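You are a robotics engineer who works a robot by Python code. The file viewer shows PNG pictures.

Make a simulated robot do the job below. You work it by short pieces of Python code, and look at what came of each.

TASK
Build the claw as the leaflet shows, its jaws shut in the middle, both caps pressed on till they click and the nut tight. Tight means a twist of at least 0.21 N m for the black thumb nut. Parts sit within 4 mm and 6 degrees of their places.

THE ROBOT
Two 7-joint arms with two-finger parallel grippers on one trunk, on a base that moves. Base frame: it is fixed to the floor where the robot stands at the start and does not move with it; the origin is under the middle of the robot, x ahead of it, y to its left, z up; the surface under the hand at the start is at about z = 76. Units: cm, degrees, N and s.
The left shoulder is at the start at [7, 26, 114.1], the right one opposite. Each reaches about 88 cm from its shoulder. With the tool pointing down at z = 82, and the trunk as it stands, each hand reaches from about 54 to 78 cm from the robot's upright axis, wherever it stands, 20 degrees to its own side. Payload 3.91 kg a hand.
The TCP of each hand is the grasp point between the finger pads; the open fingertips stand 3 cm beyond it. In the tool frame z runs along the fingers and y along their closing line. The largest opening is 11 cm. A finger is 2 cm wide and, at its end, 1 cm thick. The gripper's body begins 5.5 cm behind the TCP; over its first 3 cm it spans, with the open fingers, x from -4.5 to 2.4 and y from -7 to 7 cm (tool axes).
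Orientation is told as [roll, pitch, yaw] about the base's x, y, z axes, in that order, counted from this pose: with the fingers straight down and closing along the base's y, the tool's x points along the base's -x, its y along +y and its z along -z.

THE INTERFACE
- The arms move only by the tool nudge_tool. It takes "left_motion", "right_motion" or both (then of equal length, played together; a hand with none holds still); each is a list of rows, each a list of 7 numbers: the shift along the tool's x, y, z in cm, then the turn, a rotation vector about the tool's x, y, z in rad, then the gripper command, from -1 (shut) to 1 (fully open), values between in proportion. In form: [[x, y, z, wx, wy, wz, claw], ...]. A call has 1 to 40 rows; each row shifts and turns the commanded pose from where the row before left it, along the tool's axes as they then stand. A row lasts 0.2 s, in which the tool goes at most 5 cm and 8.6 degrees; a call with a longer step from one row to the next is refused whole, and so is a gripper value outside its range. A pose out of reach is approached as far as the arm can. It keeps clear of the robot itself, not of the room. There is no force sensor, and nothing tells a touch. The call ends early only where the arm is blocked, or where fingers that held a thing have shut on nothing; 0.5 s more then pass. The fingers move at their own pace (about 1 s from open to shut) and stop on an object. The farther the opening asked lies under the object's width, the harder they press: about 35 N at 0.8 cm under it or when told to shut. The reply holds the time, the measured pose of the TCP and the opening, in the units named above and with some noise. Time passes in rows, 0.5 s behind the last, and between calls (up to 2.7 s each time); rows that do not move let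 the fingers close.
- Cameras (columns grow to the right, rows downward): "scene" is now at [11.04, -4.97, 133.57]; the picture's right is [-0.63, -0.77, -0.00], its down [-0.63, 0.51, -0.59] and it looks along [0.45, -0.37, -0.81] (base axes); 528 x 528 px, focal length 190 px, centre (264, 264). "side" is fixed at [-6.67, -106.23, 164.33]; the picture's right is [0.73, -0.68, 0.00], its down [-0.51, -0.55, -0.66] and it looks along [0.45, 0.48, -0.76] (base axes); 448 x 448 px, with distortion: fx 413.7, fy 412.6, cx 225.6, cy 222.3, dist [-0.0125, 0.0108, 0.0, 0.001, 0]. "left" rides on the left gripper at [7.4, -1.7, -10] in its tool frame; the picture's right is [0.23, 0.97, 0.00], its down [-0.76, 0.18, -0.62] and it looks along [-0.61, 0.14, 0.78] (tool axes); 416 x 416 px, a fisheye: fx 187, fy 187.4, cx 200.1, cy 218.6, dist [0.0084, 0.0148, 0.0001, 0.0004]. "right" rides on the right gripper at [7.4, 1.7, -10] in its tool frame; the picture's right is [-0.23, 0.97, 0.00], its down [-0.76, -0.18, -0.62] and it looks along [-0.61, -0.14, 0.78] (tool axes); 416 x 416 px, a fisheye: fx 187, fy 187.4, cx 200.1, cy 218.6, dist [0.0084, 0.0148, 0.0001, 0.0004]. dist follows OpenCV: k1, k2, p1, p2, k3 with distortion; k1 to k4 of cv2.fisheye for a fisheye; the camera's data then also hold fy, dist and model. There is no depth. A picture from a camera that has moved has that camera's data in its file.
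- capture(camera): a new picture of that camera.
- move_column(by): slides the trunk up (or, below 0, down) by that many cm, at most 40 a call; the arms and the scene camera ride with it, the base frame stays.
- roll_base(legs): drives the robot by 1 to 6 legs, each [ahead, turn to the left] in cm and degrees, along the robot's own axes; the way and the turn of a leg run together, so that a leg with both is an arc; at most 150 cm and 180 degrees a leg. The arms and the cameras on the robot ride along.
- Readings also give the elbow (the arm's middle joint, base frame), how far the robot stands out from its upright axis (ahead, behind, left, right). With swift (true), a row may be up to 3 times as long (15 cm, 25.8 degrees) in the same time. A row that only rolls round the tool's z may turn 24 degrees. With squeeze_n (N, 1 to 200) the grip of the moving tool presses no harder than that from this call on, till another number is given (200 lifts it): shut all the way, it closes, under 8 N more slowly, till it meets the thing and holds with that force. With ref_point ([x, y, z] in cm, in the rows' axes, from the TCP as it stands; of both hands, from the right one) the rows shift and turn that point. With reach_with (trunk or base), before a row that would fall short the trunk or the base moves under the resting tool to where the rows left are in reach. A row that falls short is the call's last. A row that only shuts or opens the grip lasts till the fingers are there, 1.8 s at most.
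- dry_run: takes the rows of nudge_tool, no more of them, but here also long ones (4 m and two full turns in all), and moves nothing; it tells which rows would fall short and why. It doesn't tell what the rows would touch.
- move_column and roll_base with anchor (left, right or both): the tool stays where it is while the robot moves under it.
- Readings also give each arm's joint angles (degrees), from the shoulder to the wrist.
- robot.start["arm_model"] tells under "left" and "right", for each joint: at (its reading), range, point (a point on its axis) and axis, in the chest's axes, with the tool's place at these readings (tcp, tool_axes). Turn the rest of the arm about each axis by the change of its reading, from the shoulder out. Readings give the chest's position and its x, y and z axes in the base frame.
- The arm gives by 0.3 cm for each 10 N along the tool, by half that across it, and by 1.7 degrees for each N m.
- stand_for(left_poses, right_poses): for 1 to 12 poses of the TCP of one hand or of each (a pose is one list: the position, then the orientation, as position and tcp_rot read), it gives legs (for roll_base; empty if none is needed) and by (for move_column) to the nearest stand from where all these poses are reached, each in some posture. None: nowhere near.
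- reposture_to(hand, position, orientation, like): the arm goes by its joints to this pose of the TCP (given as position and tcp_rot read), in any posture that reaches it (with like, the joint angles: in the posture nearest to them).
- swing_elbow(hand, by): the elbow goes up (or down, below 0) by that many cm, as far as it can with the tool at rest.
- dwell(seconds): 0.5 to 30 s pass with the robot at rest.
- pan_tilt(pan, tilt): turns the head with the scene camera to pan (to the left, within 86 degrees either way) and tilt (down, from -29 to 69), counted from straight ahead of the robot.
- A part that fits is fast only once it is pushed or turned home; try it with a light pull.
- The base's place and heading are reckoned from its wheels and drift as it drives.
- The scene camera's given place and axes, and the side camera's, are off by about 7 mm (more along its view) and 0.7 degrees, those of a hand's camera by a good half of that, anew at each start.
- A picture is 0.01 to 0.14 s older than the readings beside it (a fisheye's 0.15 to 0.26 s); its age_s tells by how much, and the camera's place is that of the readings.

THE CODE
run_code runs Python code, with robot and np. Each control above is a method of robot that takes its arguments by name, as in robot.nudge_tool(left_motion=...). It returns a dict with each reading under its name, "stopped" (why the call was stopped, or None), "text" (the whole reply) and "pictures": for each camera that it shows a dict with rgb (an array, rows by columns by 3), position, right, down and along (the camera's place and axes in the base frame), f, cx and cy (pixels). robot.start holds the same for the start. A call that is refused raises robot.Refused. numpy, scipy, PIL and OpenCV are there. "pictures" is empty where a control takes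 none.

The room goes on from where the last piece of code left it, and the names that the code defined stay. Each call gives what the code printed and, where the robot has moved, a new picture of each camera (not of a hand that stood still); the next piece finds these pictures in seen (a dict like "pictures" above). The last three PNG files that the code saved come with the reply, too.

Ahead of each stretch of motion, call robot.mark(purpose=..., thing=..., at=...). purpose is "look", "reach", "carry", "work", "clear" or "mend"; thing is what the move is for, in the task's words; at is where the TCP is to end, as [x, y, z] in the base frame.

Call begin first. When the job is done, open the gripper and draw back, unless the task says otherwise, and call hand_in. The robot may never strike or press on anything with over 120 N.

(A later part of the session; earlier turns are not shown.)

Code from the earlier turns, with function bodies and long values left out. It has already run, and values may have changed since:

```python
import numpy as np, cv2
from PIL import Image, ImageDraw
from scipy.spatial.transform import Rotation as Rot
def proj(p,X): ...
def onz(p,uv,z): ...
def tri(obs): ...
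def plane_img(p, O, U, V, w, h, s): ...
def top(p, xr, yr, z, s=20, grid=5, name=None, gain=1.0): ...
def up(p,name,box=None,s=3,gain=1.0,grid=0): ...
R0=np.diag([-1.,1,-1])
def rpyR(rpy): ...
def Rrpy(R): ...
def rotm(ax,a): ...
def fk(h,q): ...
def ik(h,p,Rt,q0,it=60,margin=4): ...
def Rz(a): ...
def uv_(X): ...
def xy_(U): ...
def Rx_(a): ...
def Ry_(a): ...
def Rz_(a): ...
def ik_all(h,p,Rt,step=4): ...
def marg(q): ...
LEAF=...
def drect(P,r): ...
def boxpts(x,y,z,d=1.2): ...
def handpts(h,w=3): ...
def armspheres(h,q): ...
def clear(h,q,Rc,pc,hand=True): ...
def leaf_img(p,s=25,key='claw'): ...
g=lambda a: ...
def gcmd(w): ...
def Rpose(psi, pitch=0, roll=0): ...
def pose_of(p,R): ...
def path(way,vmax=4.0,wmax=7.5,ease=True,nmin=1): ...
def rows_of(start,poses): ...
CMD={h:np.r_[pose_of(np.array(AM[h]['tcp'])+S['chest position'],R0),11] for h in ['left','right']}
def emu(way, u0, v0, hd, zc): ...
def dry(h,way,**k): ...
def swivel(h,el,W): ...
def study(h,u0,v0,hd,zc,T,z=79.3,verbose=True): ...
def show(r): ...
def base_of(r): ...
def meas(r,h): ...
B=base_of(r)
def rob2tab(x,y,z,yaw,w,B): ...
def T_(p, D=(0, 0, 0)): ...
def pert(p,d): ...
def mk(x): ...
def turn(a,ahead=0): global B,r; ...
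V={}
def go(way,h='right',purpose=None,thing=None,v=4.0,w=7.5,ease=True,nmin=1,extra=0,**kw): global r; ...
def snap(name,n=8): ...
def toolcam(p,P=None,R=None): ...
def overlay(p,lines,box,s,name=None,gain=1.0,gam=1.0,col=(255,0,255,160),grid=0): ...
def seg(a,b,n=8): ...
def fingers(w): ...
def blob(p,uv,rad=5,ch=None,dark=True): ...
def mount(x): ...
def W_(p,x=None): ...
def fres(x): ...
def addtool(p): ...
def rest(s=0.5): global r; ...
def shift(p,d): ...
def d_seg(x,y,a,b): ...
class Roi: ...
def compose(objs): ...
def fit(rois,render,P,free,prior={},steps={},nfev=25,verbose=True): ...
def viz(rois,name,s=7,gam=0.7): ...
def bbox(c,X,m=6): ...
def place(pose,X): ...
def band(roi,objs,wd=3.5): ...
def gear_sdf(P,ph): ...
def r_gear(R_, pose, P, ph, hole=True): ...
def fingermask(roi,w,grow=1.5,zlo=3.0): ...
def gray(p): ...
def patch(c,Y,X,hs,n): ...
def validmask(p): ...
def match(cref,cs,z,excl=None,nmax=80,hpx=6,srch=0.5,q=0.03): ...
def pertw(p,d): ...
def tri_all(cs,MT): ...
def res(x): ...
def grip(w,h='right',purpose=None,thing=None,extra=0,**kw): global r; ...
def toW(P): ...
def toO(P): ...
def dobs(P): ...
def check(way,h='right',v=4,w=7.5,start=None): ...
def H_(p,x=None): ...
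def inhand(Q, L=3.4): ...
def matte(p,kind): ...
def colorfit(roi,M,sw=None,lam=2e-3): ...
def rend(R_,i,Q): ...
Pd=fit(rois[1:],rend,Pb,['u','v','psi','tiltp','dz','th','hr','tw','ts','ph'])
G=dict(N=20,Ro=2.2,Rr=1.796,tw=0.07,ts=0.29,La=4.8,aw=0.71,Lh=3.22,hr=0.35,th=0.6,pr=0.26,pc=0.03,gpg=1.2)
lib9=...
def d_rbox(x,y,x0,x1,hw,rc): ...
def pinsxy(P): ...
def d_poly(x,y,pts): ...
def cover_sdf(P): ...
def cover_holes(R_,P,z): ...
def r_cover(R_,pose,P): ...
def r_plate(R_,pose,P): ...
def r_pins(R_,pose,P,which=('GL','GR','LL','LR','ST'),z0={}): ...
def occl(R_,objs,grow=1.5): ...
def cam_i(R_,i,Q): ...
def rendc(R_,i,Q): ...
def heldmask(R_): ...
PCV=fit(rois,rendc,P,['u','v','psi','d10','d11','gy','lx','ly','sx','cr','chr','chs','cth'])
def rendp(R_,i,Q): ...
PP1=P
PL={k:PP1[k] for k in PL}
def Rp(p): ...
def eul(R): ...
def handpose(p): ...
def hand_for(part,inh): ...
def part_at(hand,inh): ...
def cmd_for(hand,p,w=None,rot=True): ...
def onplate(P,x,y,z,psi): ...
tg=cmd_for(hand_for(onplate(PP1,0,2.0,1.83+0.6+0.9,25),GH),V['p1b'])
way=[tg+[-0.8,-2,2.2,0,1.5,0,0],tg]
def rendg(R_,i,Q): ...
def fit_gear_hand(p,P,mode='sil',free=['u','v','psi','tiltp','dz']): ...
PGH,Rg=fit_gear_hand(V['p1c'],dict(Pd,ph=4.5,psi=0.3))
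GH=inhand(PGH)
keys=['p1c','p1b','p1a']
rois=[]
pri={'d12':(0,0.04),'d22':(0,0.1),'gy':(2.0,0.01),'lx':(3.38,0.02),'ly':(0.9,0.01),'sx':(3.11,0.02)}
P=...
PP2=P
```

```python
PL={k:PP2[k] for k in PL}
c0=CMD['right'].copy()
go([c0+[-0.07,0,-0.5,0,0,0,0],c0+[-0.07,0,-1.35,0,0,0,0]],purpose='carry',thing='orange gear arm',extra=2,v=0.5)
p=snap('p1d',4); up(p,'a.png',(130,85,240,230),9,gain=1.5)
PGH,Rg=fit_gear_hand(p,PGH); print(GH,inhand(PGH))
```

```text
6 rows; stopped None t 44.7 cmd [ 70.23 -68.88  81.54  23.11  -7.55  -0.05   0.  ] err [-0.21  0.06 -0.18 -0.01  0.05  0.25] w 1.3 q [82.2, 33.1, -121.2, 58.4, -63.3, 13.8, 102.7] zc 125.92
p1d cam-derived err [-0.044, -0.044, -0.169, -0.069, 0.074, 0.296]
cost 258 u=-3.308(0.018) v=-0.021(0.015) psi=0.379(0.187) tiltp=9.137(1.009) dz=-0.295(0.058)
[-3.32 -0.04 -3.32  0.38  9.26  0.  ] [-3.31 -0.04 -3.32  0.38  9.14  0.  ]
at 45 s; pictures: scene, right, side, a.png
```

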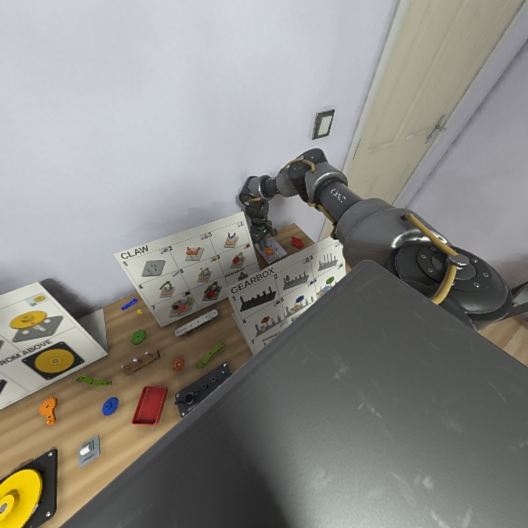

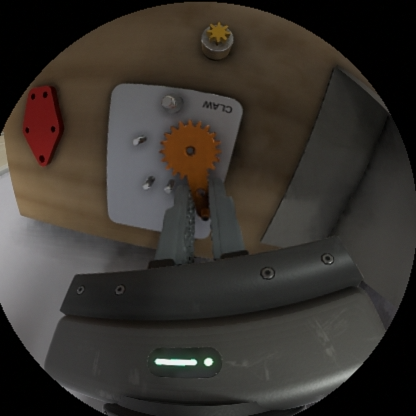

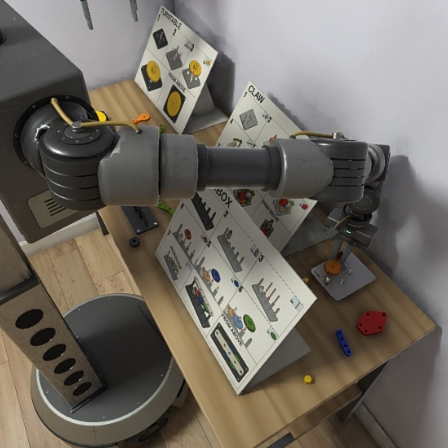

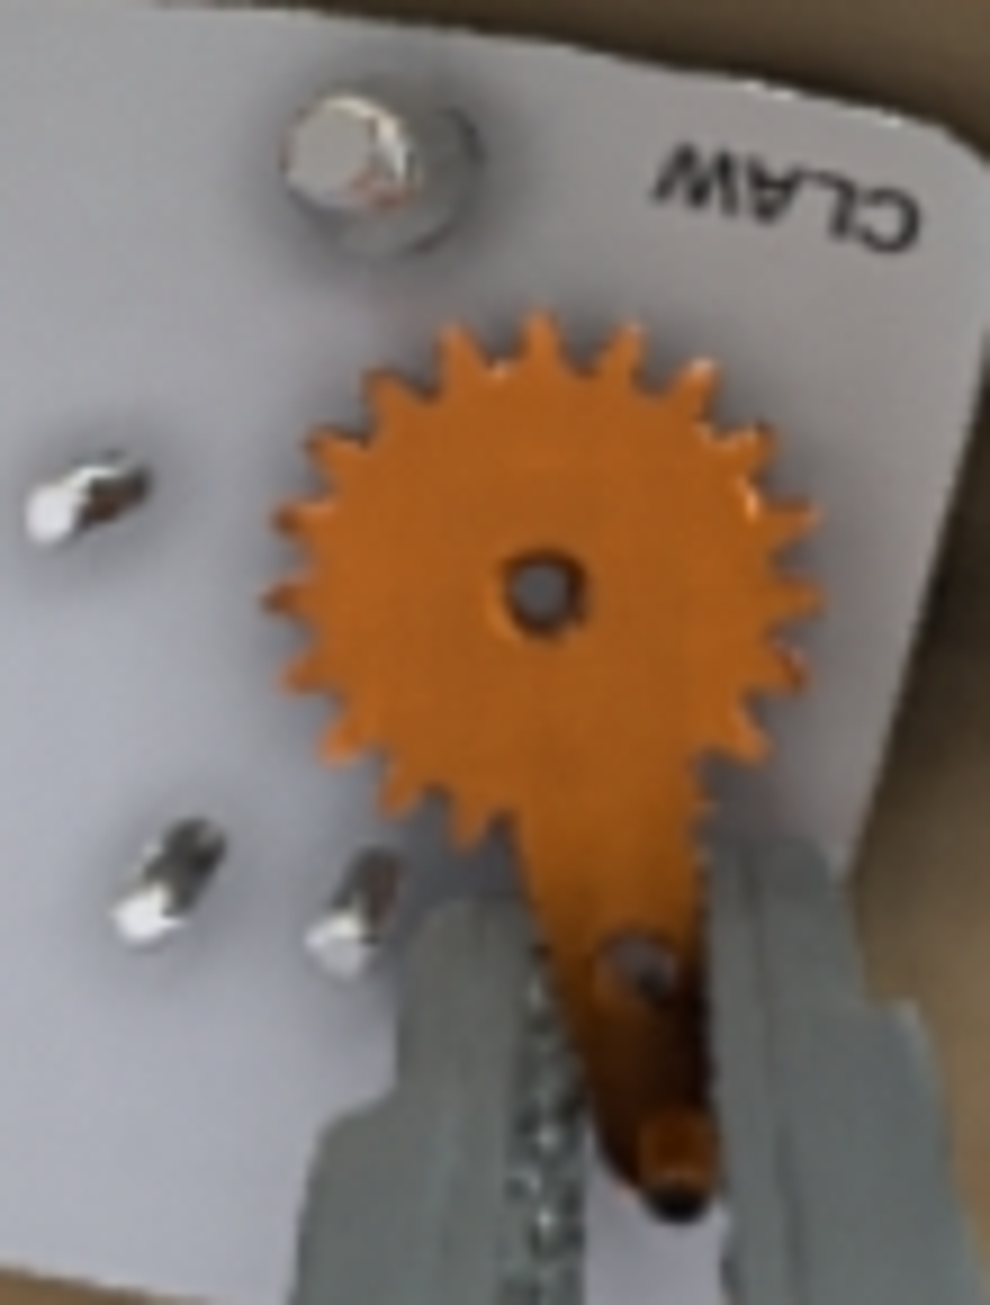

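```python
c0=CMD['right'].copy()
go([c0+[0,0,-1.17,0,0,0,0]],purpose='carry',thing='orange gear arm',v=0.7)
grip(1.8,purpose='clear',thing='orange gear arm',extra=1)
p=snap('p1e',4); up(p,'a.png',(120,85,240,230),9,gain=1.5)
```

```text
3 rows; stopped None t 45.7 cmd [ 70.23 -68.88  80.37  23.11  -7.55  -0.05   0.  ] err [-0.26  0.01 -0.23 -0.01 -0.05  0.35] w 1.3 q [80.6, 32.2, -121.3, 56.0, -62.3, 14.3, 101.9] zc 125.93
grip 1.77 None 46.7 [-0.31  0.   -0.23 -0.01 -0.05  0.35]
p1e cam-derived err [-0.217, -0.038, -0.174, -0.067, 0.029, 0.308]
at 47 s; pictures: scene, right, side, a.png
```

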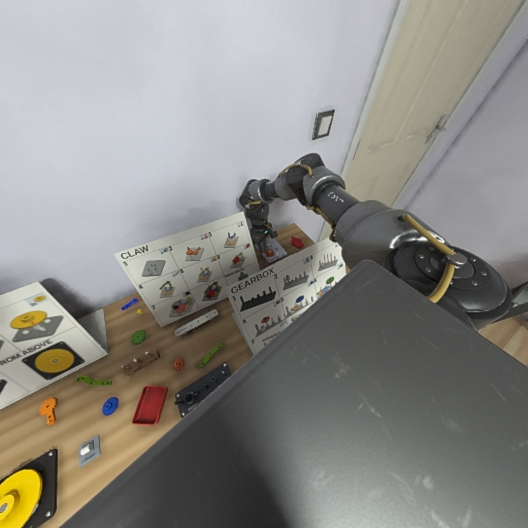

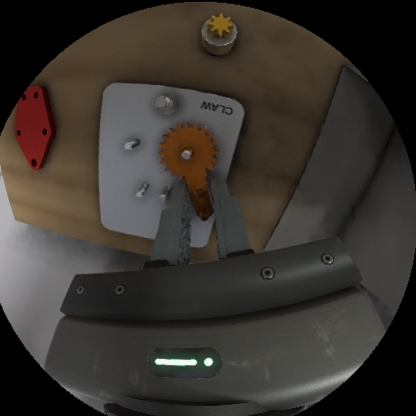

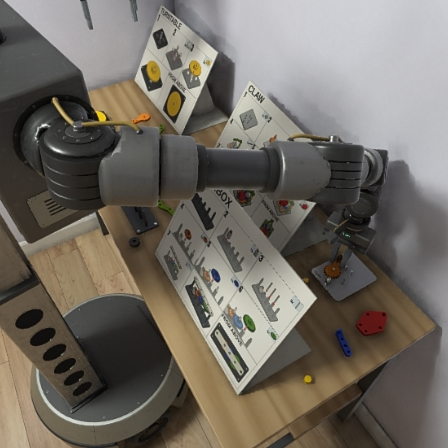

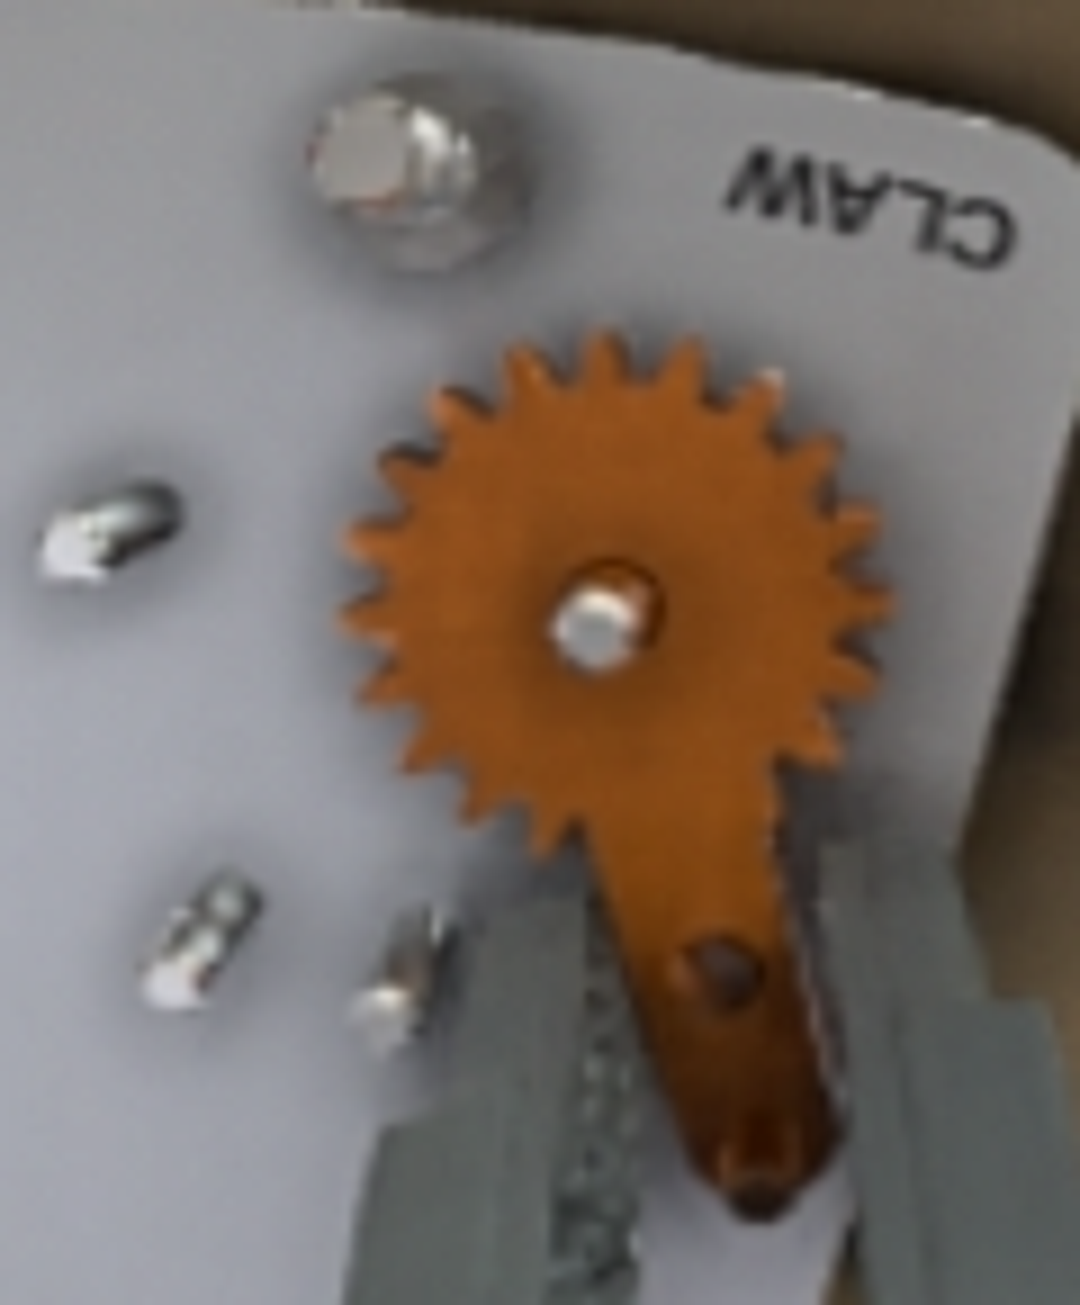

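```python
def plate_roi(p,P,m=5):
    ps=(P['u'],P['v'],P['z'],P['psi'])
    return Roi(p,bbox(W_(p),place(ps,[[x,y,0] for x in(-4.5,-1,2,5,8.8) for y in(-5.3,0,5.3)]),m))
def rendA(R_,i,Q):
    R_.setcam(W_(R_.p)); ps=(Q['u'],Q['v'],Q['z'],Q['psi']); o=r_plate(R_,ps,Q)
    g=r_gear(R_,onplate(Q,Q['gLx'],2+Q['gLy'],Q['gLz'],Q['psiL']),G,4.5,False)
    return o+[g[0][:2]]+[g[1]]+r_pins(R_,ps,Q,z0={'GL':0.6})
P=dict(PP2,z=76.8,gLx=0,gLy=0,gLz=0.6,psiL=25)
R_=plate_roi(V['p1e'],P); R_.w=band(R_,rendA(R_,0,P),4)*fingermask(R_,1.8,2)*(R_.uv[...,1]<250)
P=fit([R_],rendA,P,['u','v','z','psi','gLx','gLy','gLz','psiL']); viz([R_],'a.png',7); PA1=P
c0=CMD['right'].copy()
way=[c0+[0,0,2.5,0,0,0,0],[68,-69.5,90,26,-3,0,2.4],[63,-64,103,50,0,0,3.2],[63,-54,108.7,80,0,0,3.2]]
if check(way):
    go(way,purpose='clear',thing='orange gear arm')
    robot.mark(purpose='reach',thing='second orange gear arm',at=[float(x) for x in xy_([50,7,108.7])])
    turn(65); rest(); p=snap('g2a',4); top(W_(p),(40,66),(-4,28),76.6,32,2,'b.png')
```

```text
cost 1759 u=66.604(0.005) v=-72.543(0.004) z=76.783(0.009) psi=-2.071(0.069) gLx=0.032(0.015) gLy=0.016(0.009) gLz=0.602(0.042) psiL=26.566(0.174)
arm (np.float64(1.8), 'claw', [70.0, -69.0, 81.0]) hand (np.float64(1.1), 'claw', [67.0, -69.0, 92.0]) q [ 117.   35. -115.  107.  -75.   18.   87.] (11, 'every row is in reach')
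12 rows; stopped None t 49.6 cmd [ 63.  -54.  108.7  80.    0.    0.    3.2] err [-0.11 -0.02 -0.02 -0.2  -0.1   0.2 ] w 3.19 q [117.7, 34.1, -116.5, 107.2, -73.7, 18.9, 87.5] zc 126.11
stopped None t 53.2
left [-13.05  16.62 118.08 148.7    0.1   -0.1 ] w 11.0 q [144.9, 46.9, -129.7, 123.4, -74.6, 31.0, -127.1] el [-34.   4. 147.]
right [ 48.67   8.26 108.58 147.1    0.2    0.4 ] w 3.19 q [117.7, 34.2, -116.4, 107.0, -73.6, 18.9, 86.9] el [ 62. -11. 140.]
base [  8.76 -33.19] 73.7 chest z 126.11
cmd [ 48.65   8.41 108.7  146.8    0.     0.     3.2 ]
g2a cam-derived err [0.211, -0.381, -0.214, 0.331, 0.037, 0.306]
at 54 s; pictures: scene, right, left, side, a.png, b.png
```

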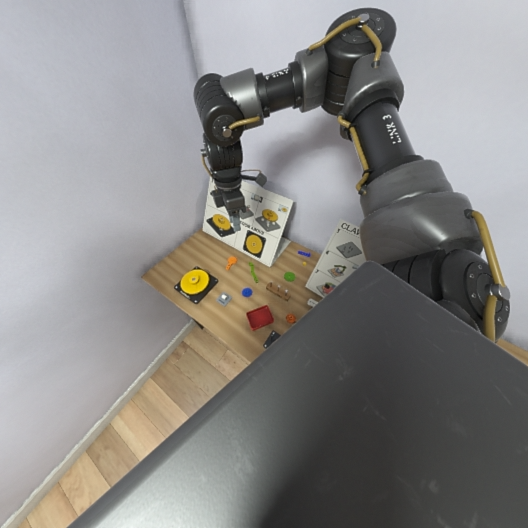

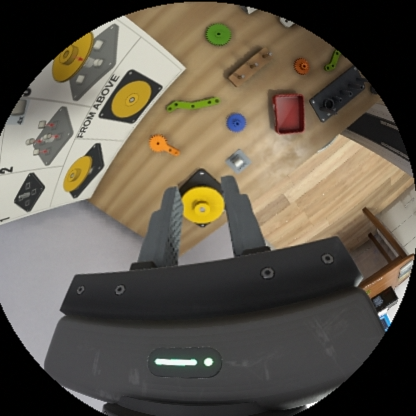

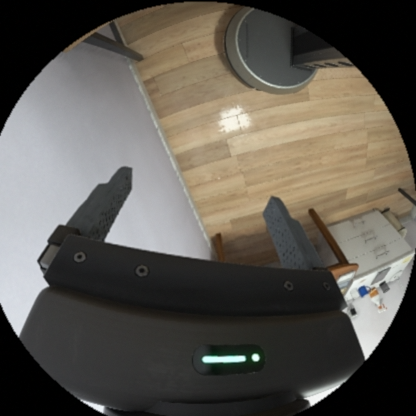

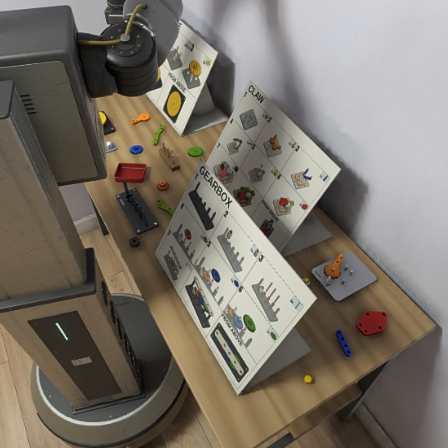

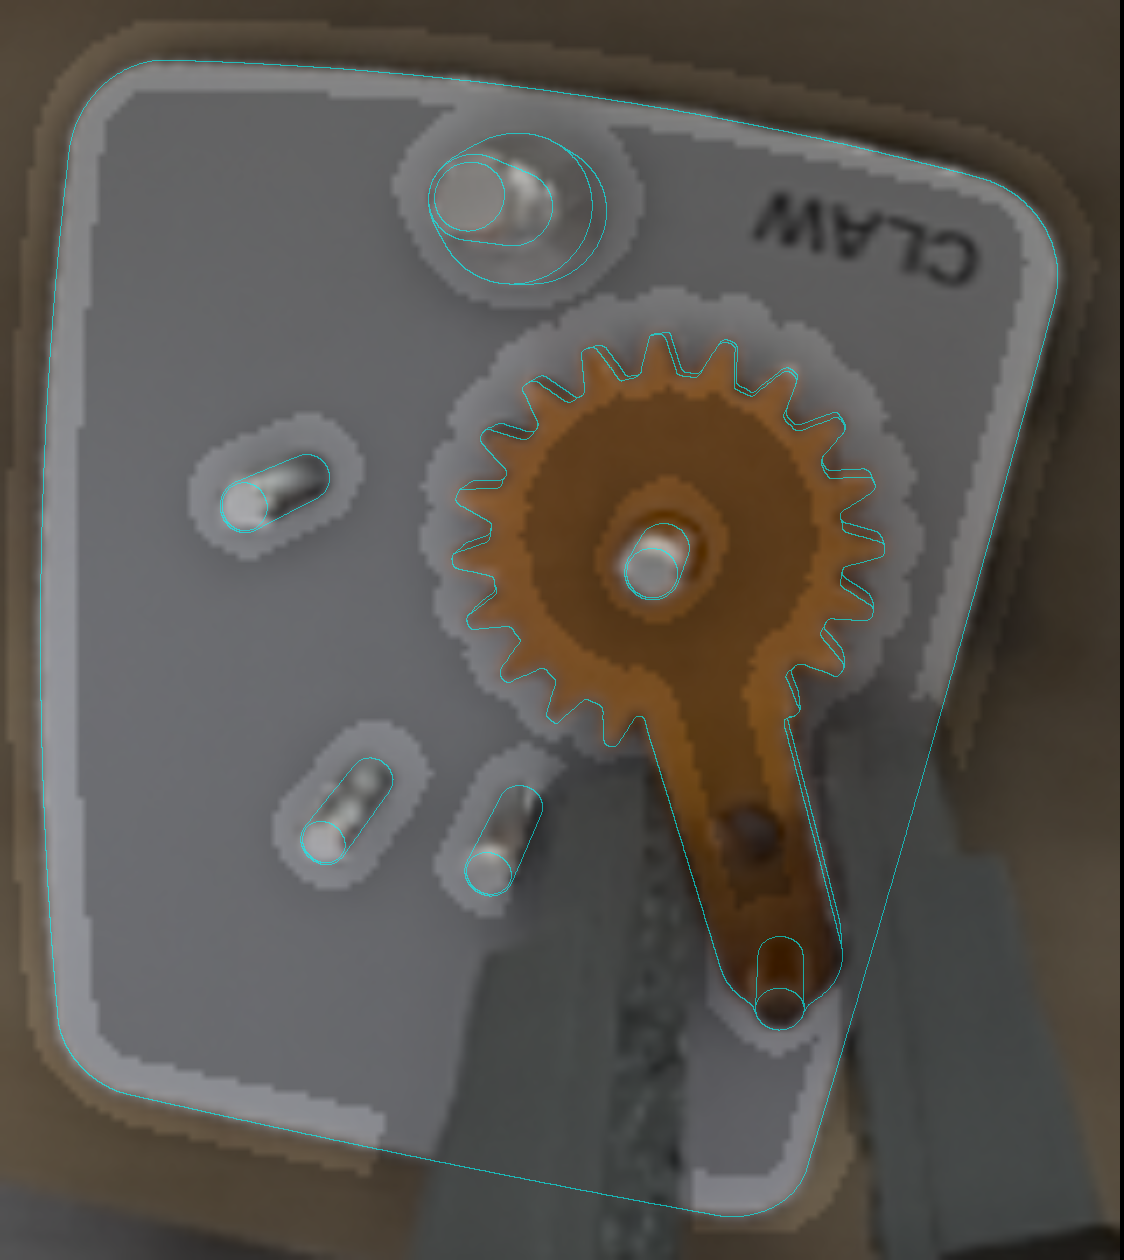

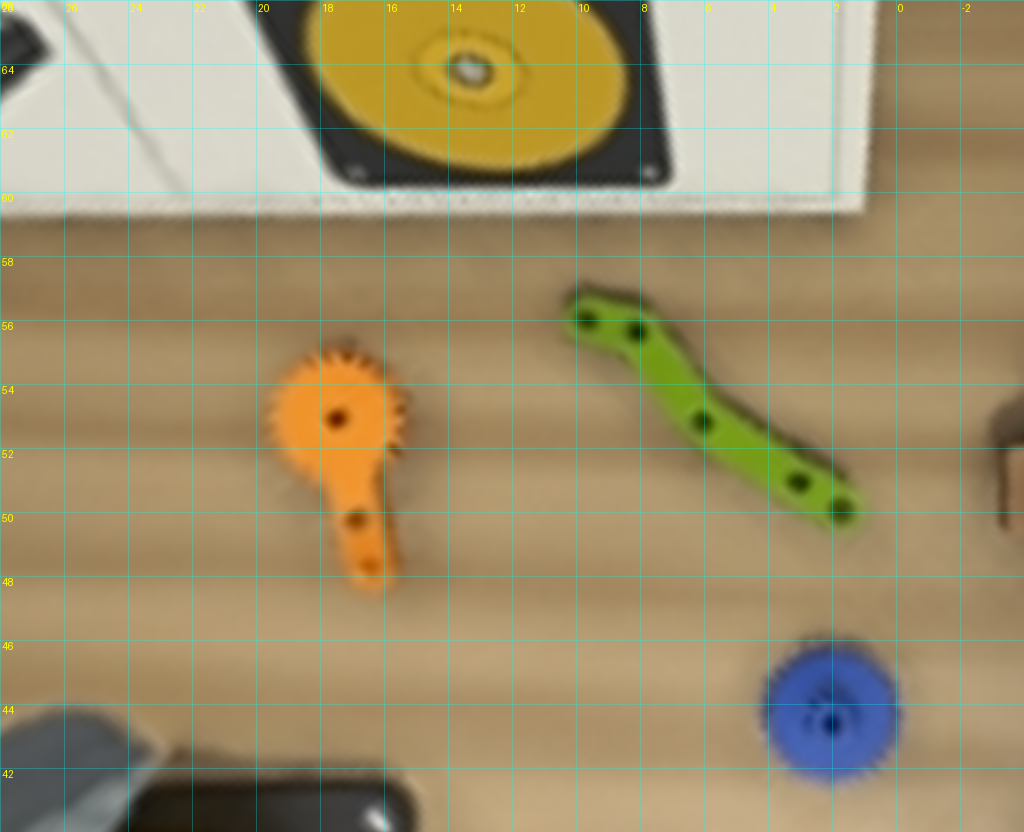

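```python
DR=np.array([0,-0.3,-1.1])
tg=cmd_for([49.6,16.82,82,191.5,0,0],V['g2a']); tg[2]=82; tg[4:6]=0
if check([tg]):
    go([tg],purpose='reach',thing='second orange gear arm',extra=3)
    p=snap('g2b',4)
    def rendgt(R_,i,Q):
        R_.setcam(W_(R_.p)); o=r_gear(R_,(Q['u'],Q['v'],Q['z'],Q['psi']),Q,Q['ph']); S_,T,H=o[0]; return [[T*(1-H)],o[1]]
    top(W_(p),(45,58),(11,23),76.6,60,1,'b.png')
    P=dict(G,u=52.93,v=17.5,z=76.6,psi=191.5,ph=4.5)
    c=onz(W_(p),blob(p,proj(W_(p),[52.93,17.5,76.6]),8,0),76.6); P['u'],P['v']=c[:2]
    R_=Roi(p,(150,100,235,215)); R_.w=band(R_,rendgt(R_,0,P),4)*fingermask(R_,3.2)
    P=fit([R_],rendgt,P,['u','v','z','psi','ph']); viz([R_],'a.png'); print(handpose(p))
```

```text
arm (np.float64(12.1), 'wall', [49.0, 9.0, 108.0]) hand (np.float64(7.5), 'turn', [49.0, 17.0, 82.0]) q [  88.   18. -132.   69.  -49.   12.   30.] (8, 'every row is in reach')
12 rows; stopped None t 56.2 cmd [ 49.39  17.2   82.   191.17   0.     0.     3.2 ] err [-0.22 -0.56 -0.28  0.33  0.2   0.4 ] w 3.19 q [85.9, 18.4, -126.8, 67.6, -53.0, 10.3, 26.1] zc 126.23
g2b cam-derived err [0.196, -0.318, -0.076, 0.216, 0.333, 0.265]
cost 955 u=52.886(0.009) v=17.687(0.005) z=76.741(0.027) psi=192.192(0.125) ph=4.587(0.190)
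[  49.59   16.88   81.92 -168.62    0.33    0.27]
at 56 s; pictures: scene, right, side, b.png, a.png
```

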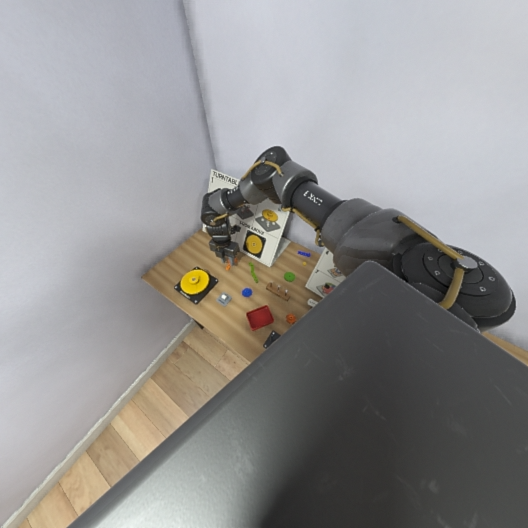

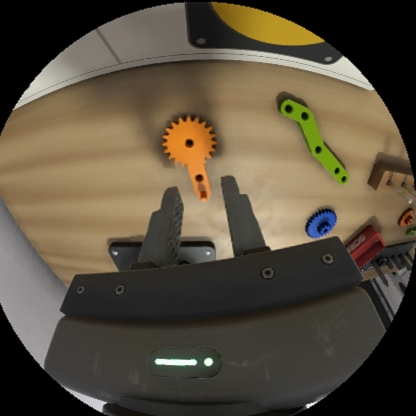

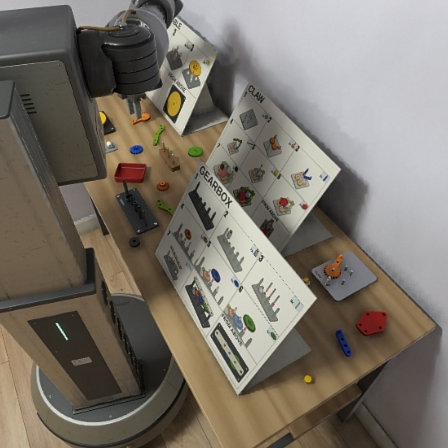

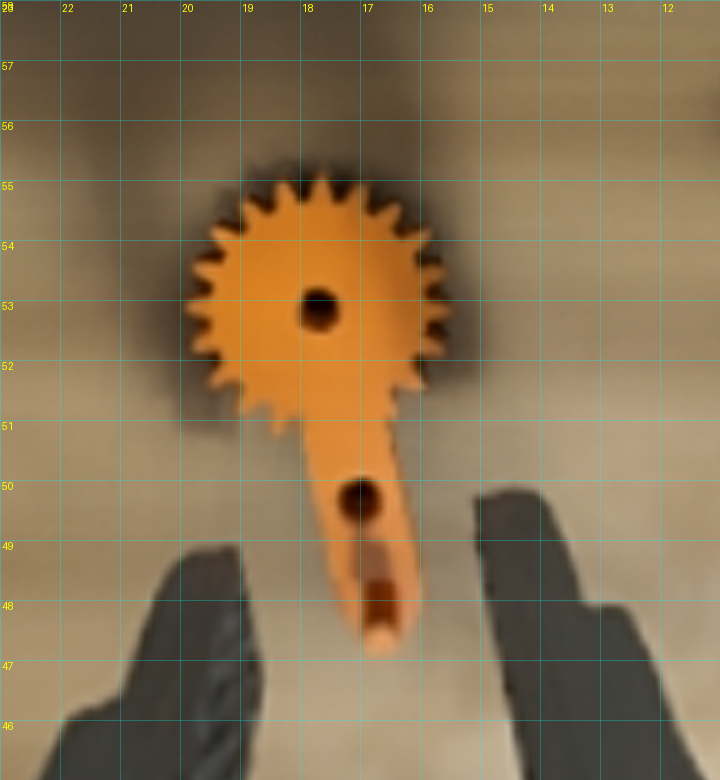

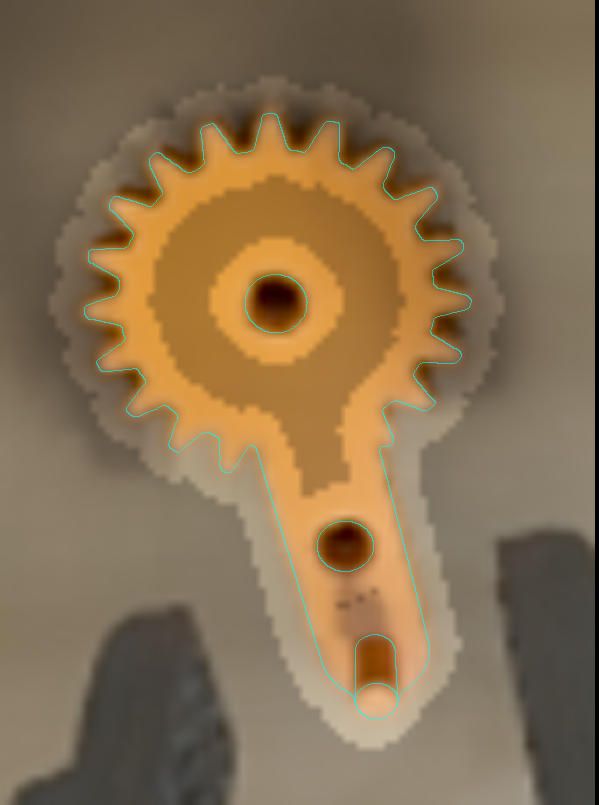

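```python
gp=place((P['u'],P['v'],P['z'],P['psi']),[3.36,0,-0.6+2.97])
tg=cmd_for(np.r_[gp,P['psi']-0.3,0,0],V['g2b'],w=2.2); print(tg)
go([tg],purpose='reach',thing='second orange gear arm',v=2)
grip(0,squeeze_n=20,extra=1)
p=snap('g2c',4)
Pg=dict(G,u=-3.4,v=0,psi=0.3,ph=4.5,tiltp=0,tiltr=0,dz=0.08)
Pg,R1=fit_gear_hand(p,Pg,'top',['u','v','psi','dz']); print(inhand(Pg))
go([CMD['right']+[0,0,3,0,0,0,0]],purpose='carry',thing='second orange gear arm',v=1.5,extra=1)
p=snap('g2d',4)
Pg2,R2=fit_gear_hand(p,Pg,'sil'); print(inhand(Pg2)); viz([R1,R2],'a.png')
```

```text
[ 49.41  17.3   79.19 191.68  -0.33  -0.27   2.2 ]
3 rows; stopped None t 57.2 cmd [ 49.41  17.3   79.19 191.68  -0.33  -0.27   2.2 ] err [-0.23 -0.39 -0.22  0.22  0.23  0.47] w 2.16 q [82.6, 16.7, -127.4, 63.3, -51.1, 10.0, 24.4] zc 126.23
grip 1.32 None 58.3 [  -0.19   -0.38   -0.23 -359.78    0.33    0.07]
g2c cam-derived err [0.112, -0.348, 0.014, 0.183, 0.317, 0.145]
cost 966 u=-3.477(0.009) v=-0.004(0.006) psi=-0.511(0.084) dz=0.128(0.021)
[-3.48  0.03 -2.37 -0.51  0.    0.  ]
5 rows; stopped None t 59.6 cmd [ 49.41  17.3   82.19 191.68  -0.33  -0.27   0.  ] err [-0.2  -0.4  -0.06  0.22  0.33  0.07] w 1.31 q [86.0, 18.6, -125.9, 67.9, -53.6, 9.5, 25.5] zc 126.23
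g2d cam-derived err [0.154, -0.37, -0.127, 0.26, 0.324, 0.209]
cost 658 u=-3.432(0.019) v=-0.012(0.013) psi=-0.104(0.162) tiltp=-0.003(0.682) dz=-0.050(0.046)
[-3.43 -0.01 -2.55 -0.1  -0.    0.  ]
at 60 s; pictures: scene, right, side, a.png
```

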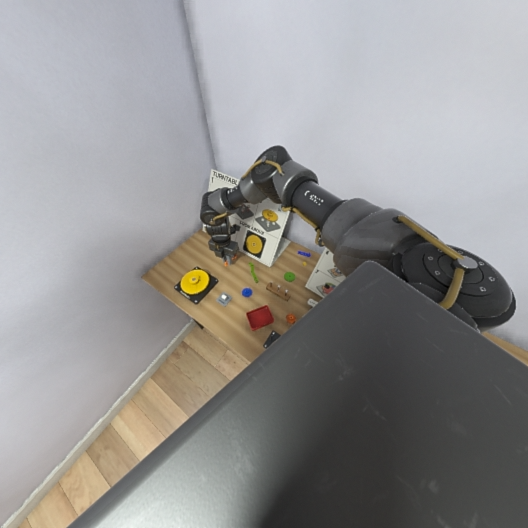

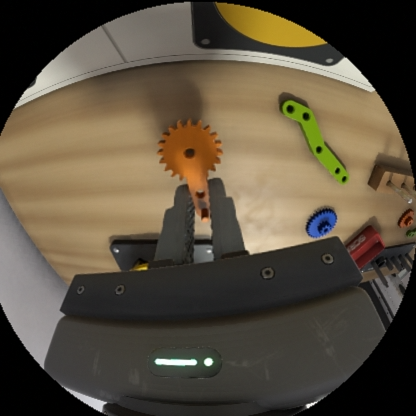

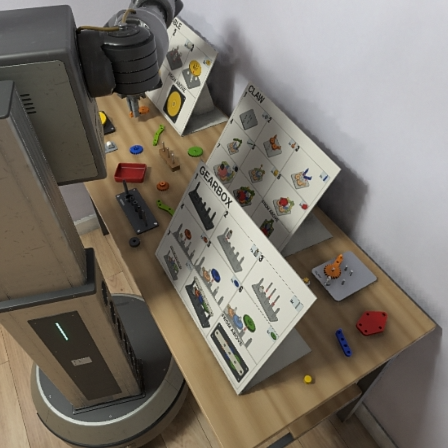

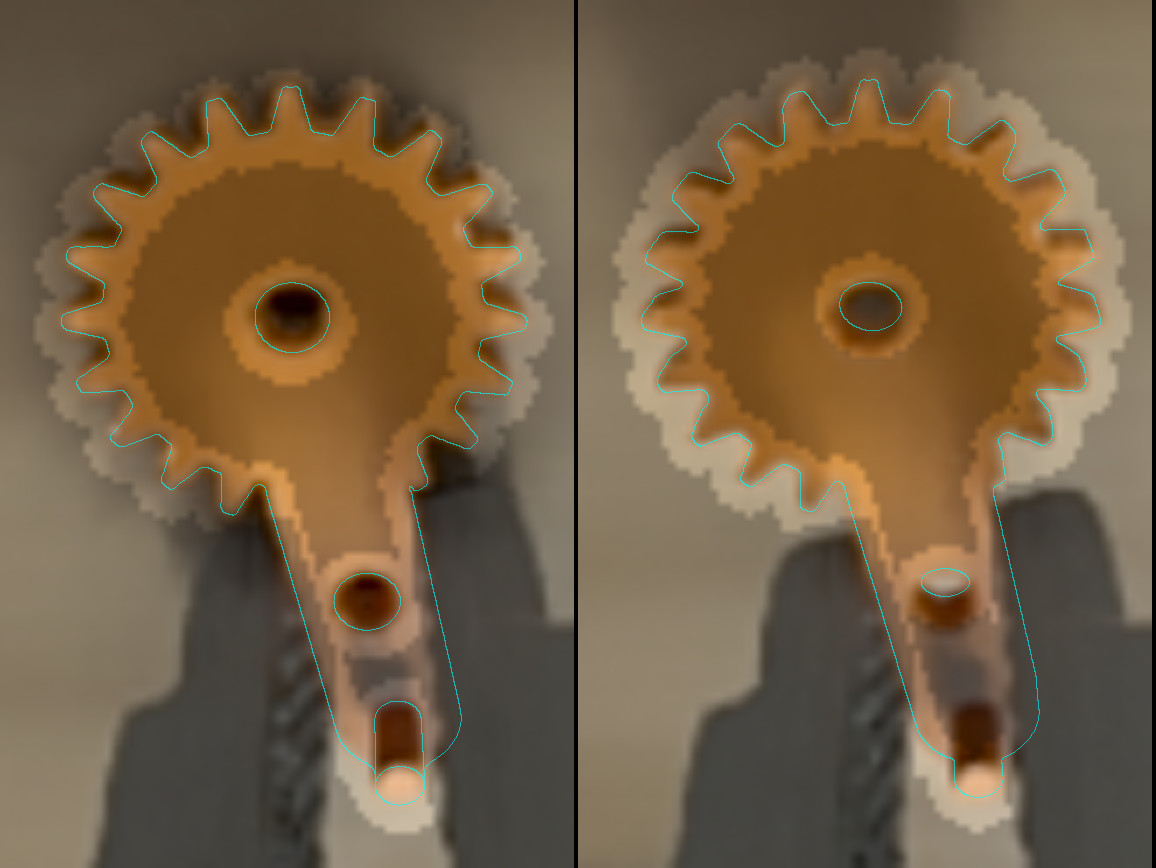

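```python
def base_to(a,purpose,thing):
    c=CMD['right']; e=Rz(a)@(c[:3]-[B[0],B[1],0])+[B[0],B[1],0]
    robot.mark(purpose=purpose,thing=thing,at=[float(x) for x in xy_(e)]); turn(a); rest()
way=[[50.5,14,97,150,-0.3,-0.2,0],[55,3.5,108.7,86,0,0,0]]
if check(way):
    go(way,purpose='carry',thing='second orange gear arm',v=3.5,w=7)
    p=snap('g2e',2); Pg2,R2=fit_gear_hand(p,Pg2,'sil'); print(inhand(Pg2))
    base_to(-65,'carry','second orange gear arm')
    p=snap('p2a',4); Pg2,R2=fit_gear_hand(p,Pg2,'sil'); print(inhand(Pg2))
    top(W_(p),(52,86),(-94,-54),76.8,28,2,'b.png')
```

```text
arm (np.float64(7.4), 'wall', [55.0, 4.0, 109.0]) hand (np.float64(8.0), 'turn', [49.0, 17.0, 83.0]) q [ 121.   46. -119.  113.  -76.   17.  141.] (15, 'every row is in reach')
17 rows; stopped None t 63.5 cmd [ 55.    3.5 108.7  86.    0.    0.    0. ] err [ 0.05 -0.27 -0.1   0.3  -0.    0.2 ] w 1.31 q [121.8, 45.4, -120.5, 112.7, -75.1, 17.6, 141.1] zc 126.14
g2e cam-derived err [0.119, -0.434, -0.079, 0.491, 0.077, 0.284]
cost 1494 u=-3.407(0.011) v=-0.010(0.008) psi=-0.253(0.091) tiltp=0.710(0.347) dz=-0.057(0.026)
[-3.41  0.   -2.6  -0.25  0.71  0.  ]
stopped None t 66.9
left [ 45.95   6.61 118.08  82.5    0.3   -0.1 ] w 11.0 q [144.8, 47.0, -129.4, 123.4, -74.8, 31.0, -127.1] el [ 26.  21. 147.]
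right [ 61.09 -61.08 108.58  20.2   -0.4    0.1 ] w 1.31 q [121.7, 45.0, -120.5, 112.4, -75.4, 17.8, 140.9] el [ 47. -80. 140.]
base [  8.85 -33.74] 7.4 chest z 126.14
cmd [ 61.02 -61.33 108.7   19.7    0.     0.     0.  ]
p2a cam-derived err [0.149, 0.192, -0.072, 0.427, -0.4, 0.083]
cost 1004 u=-3.440(0.009) v=0.001(0.007) psi=-0.091(0.085) tiltp=0.488(0.348) dz=0.003(0.024)
[-3.44  0.01 -2.53 -0.09  0.49  0.  ]
at 67 s; pictures: scene, right, left, side, b.png
```

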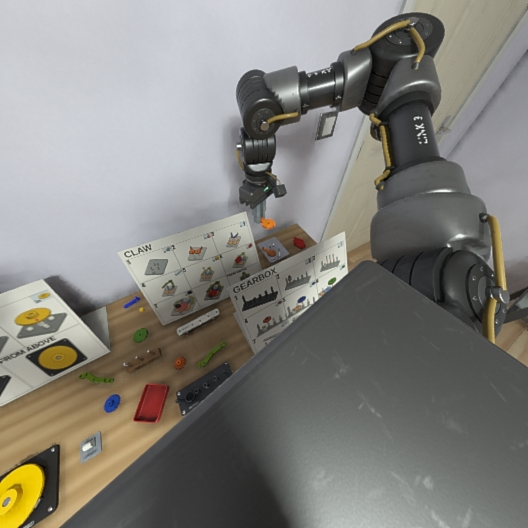

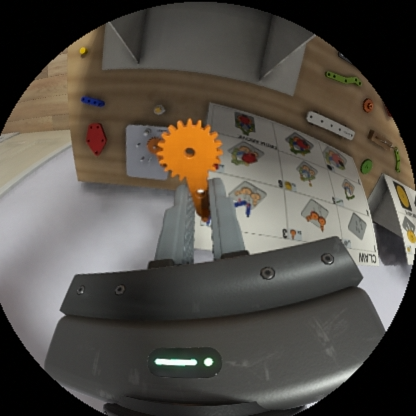

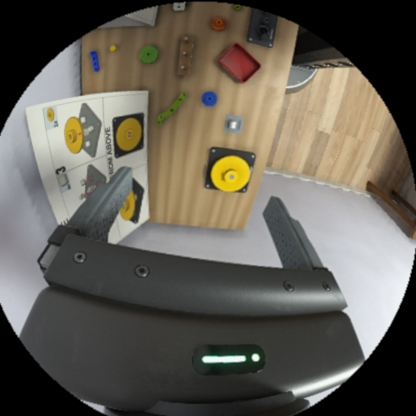

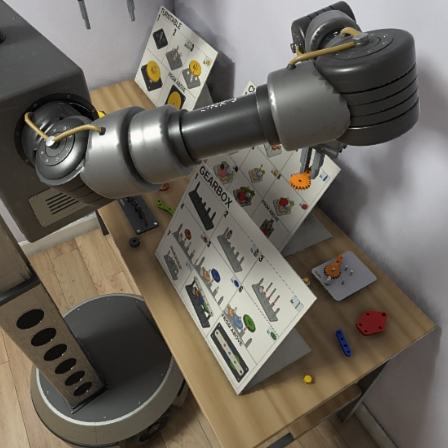

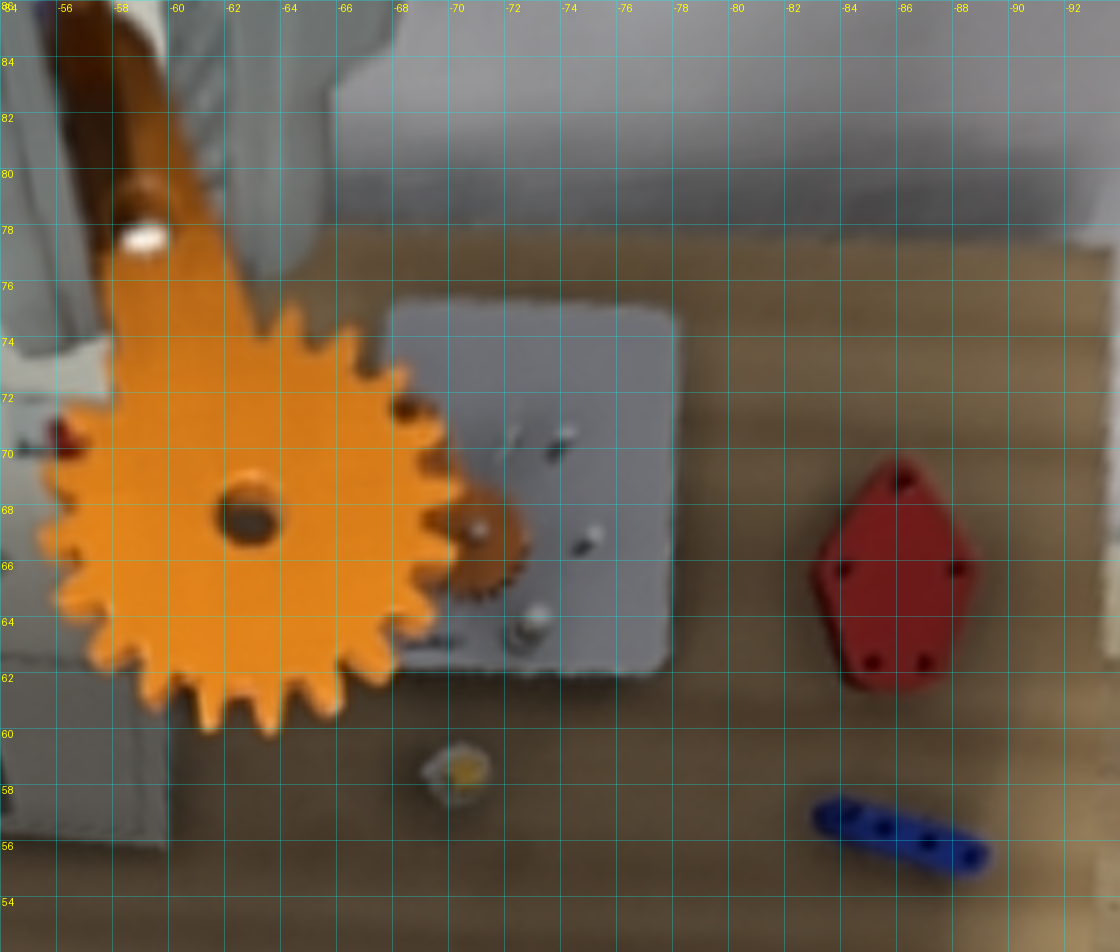

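```python
DR=np.zeros(3)
c=W_(V['p2a']); rr=LEAF['claw']; a=rr[1]-rr[0]; b=rr[0]-rr[2]
im=plane_img(c,rr[2]+a*0.33+b*0.08,a/np.linalg.norm(a),b/np.linalg.norm(b),28,28,45); Image.fromarray(g(im)).save('c.png')
GH=np.array([-3.46,0.015,-2.45,-0.25,0.2,0])
PP=dict(PA1,u=66.5,v=-72.6,z=76.8,psi=-2.1)
tg=cmd_for(hand_for(onplate(PP,0,-2.0,1.8+0.6+1.0,-26.6),GH),V['p2a']); print(tg)
way=[[64,-71,103,2,0.3,0,0],tg+[-0.3,-0.5,5,3,0,0,0],tg]
if check(way):
    go(way,purpose='carry',thing='second orange gear arm',extra=3,v=3.5)
    p=snap('p2b',4); up(p,'a.png',None,3,gain=1.4)
```

```text
[ 69.32 -76.46  82.71 -28.88   0.2   -0.08   0.  ]
arm (np.float64(5.7), 'wall', [69.0, -77.0, 84.0]) hand (np.float64(4.4), 'wall', [69.0, -76.0, 83.0]) q [  87.   46. -127.   68.  -52.   11.  153.] (9, 'every row is in reach')
15 rows; stopped None t 70.5 cmd [ 69.32 -76.46  82.71 -28.88   0.2   -0.08   0.  ] err [ 0.33  0.28 -0.11  0.38 -0.1  -0.22] w 1.31 q [83.4, 47.2, -118.8, 66.6, -57.2, 8.2, 149.0] zc 125.97
p2b cam-derived err [0.246, 0.384, -0.063, 0.504, -0.06, -0.239]
at 71 s; pictures: scene, right, side, c.png, a.png
```

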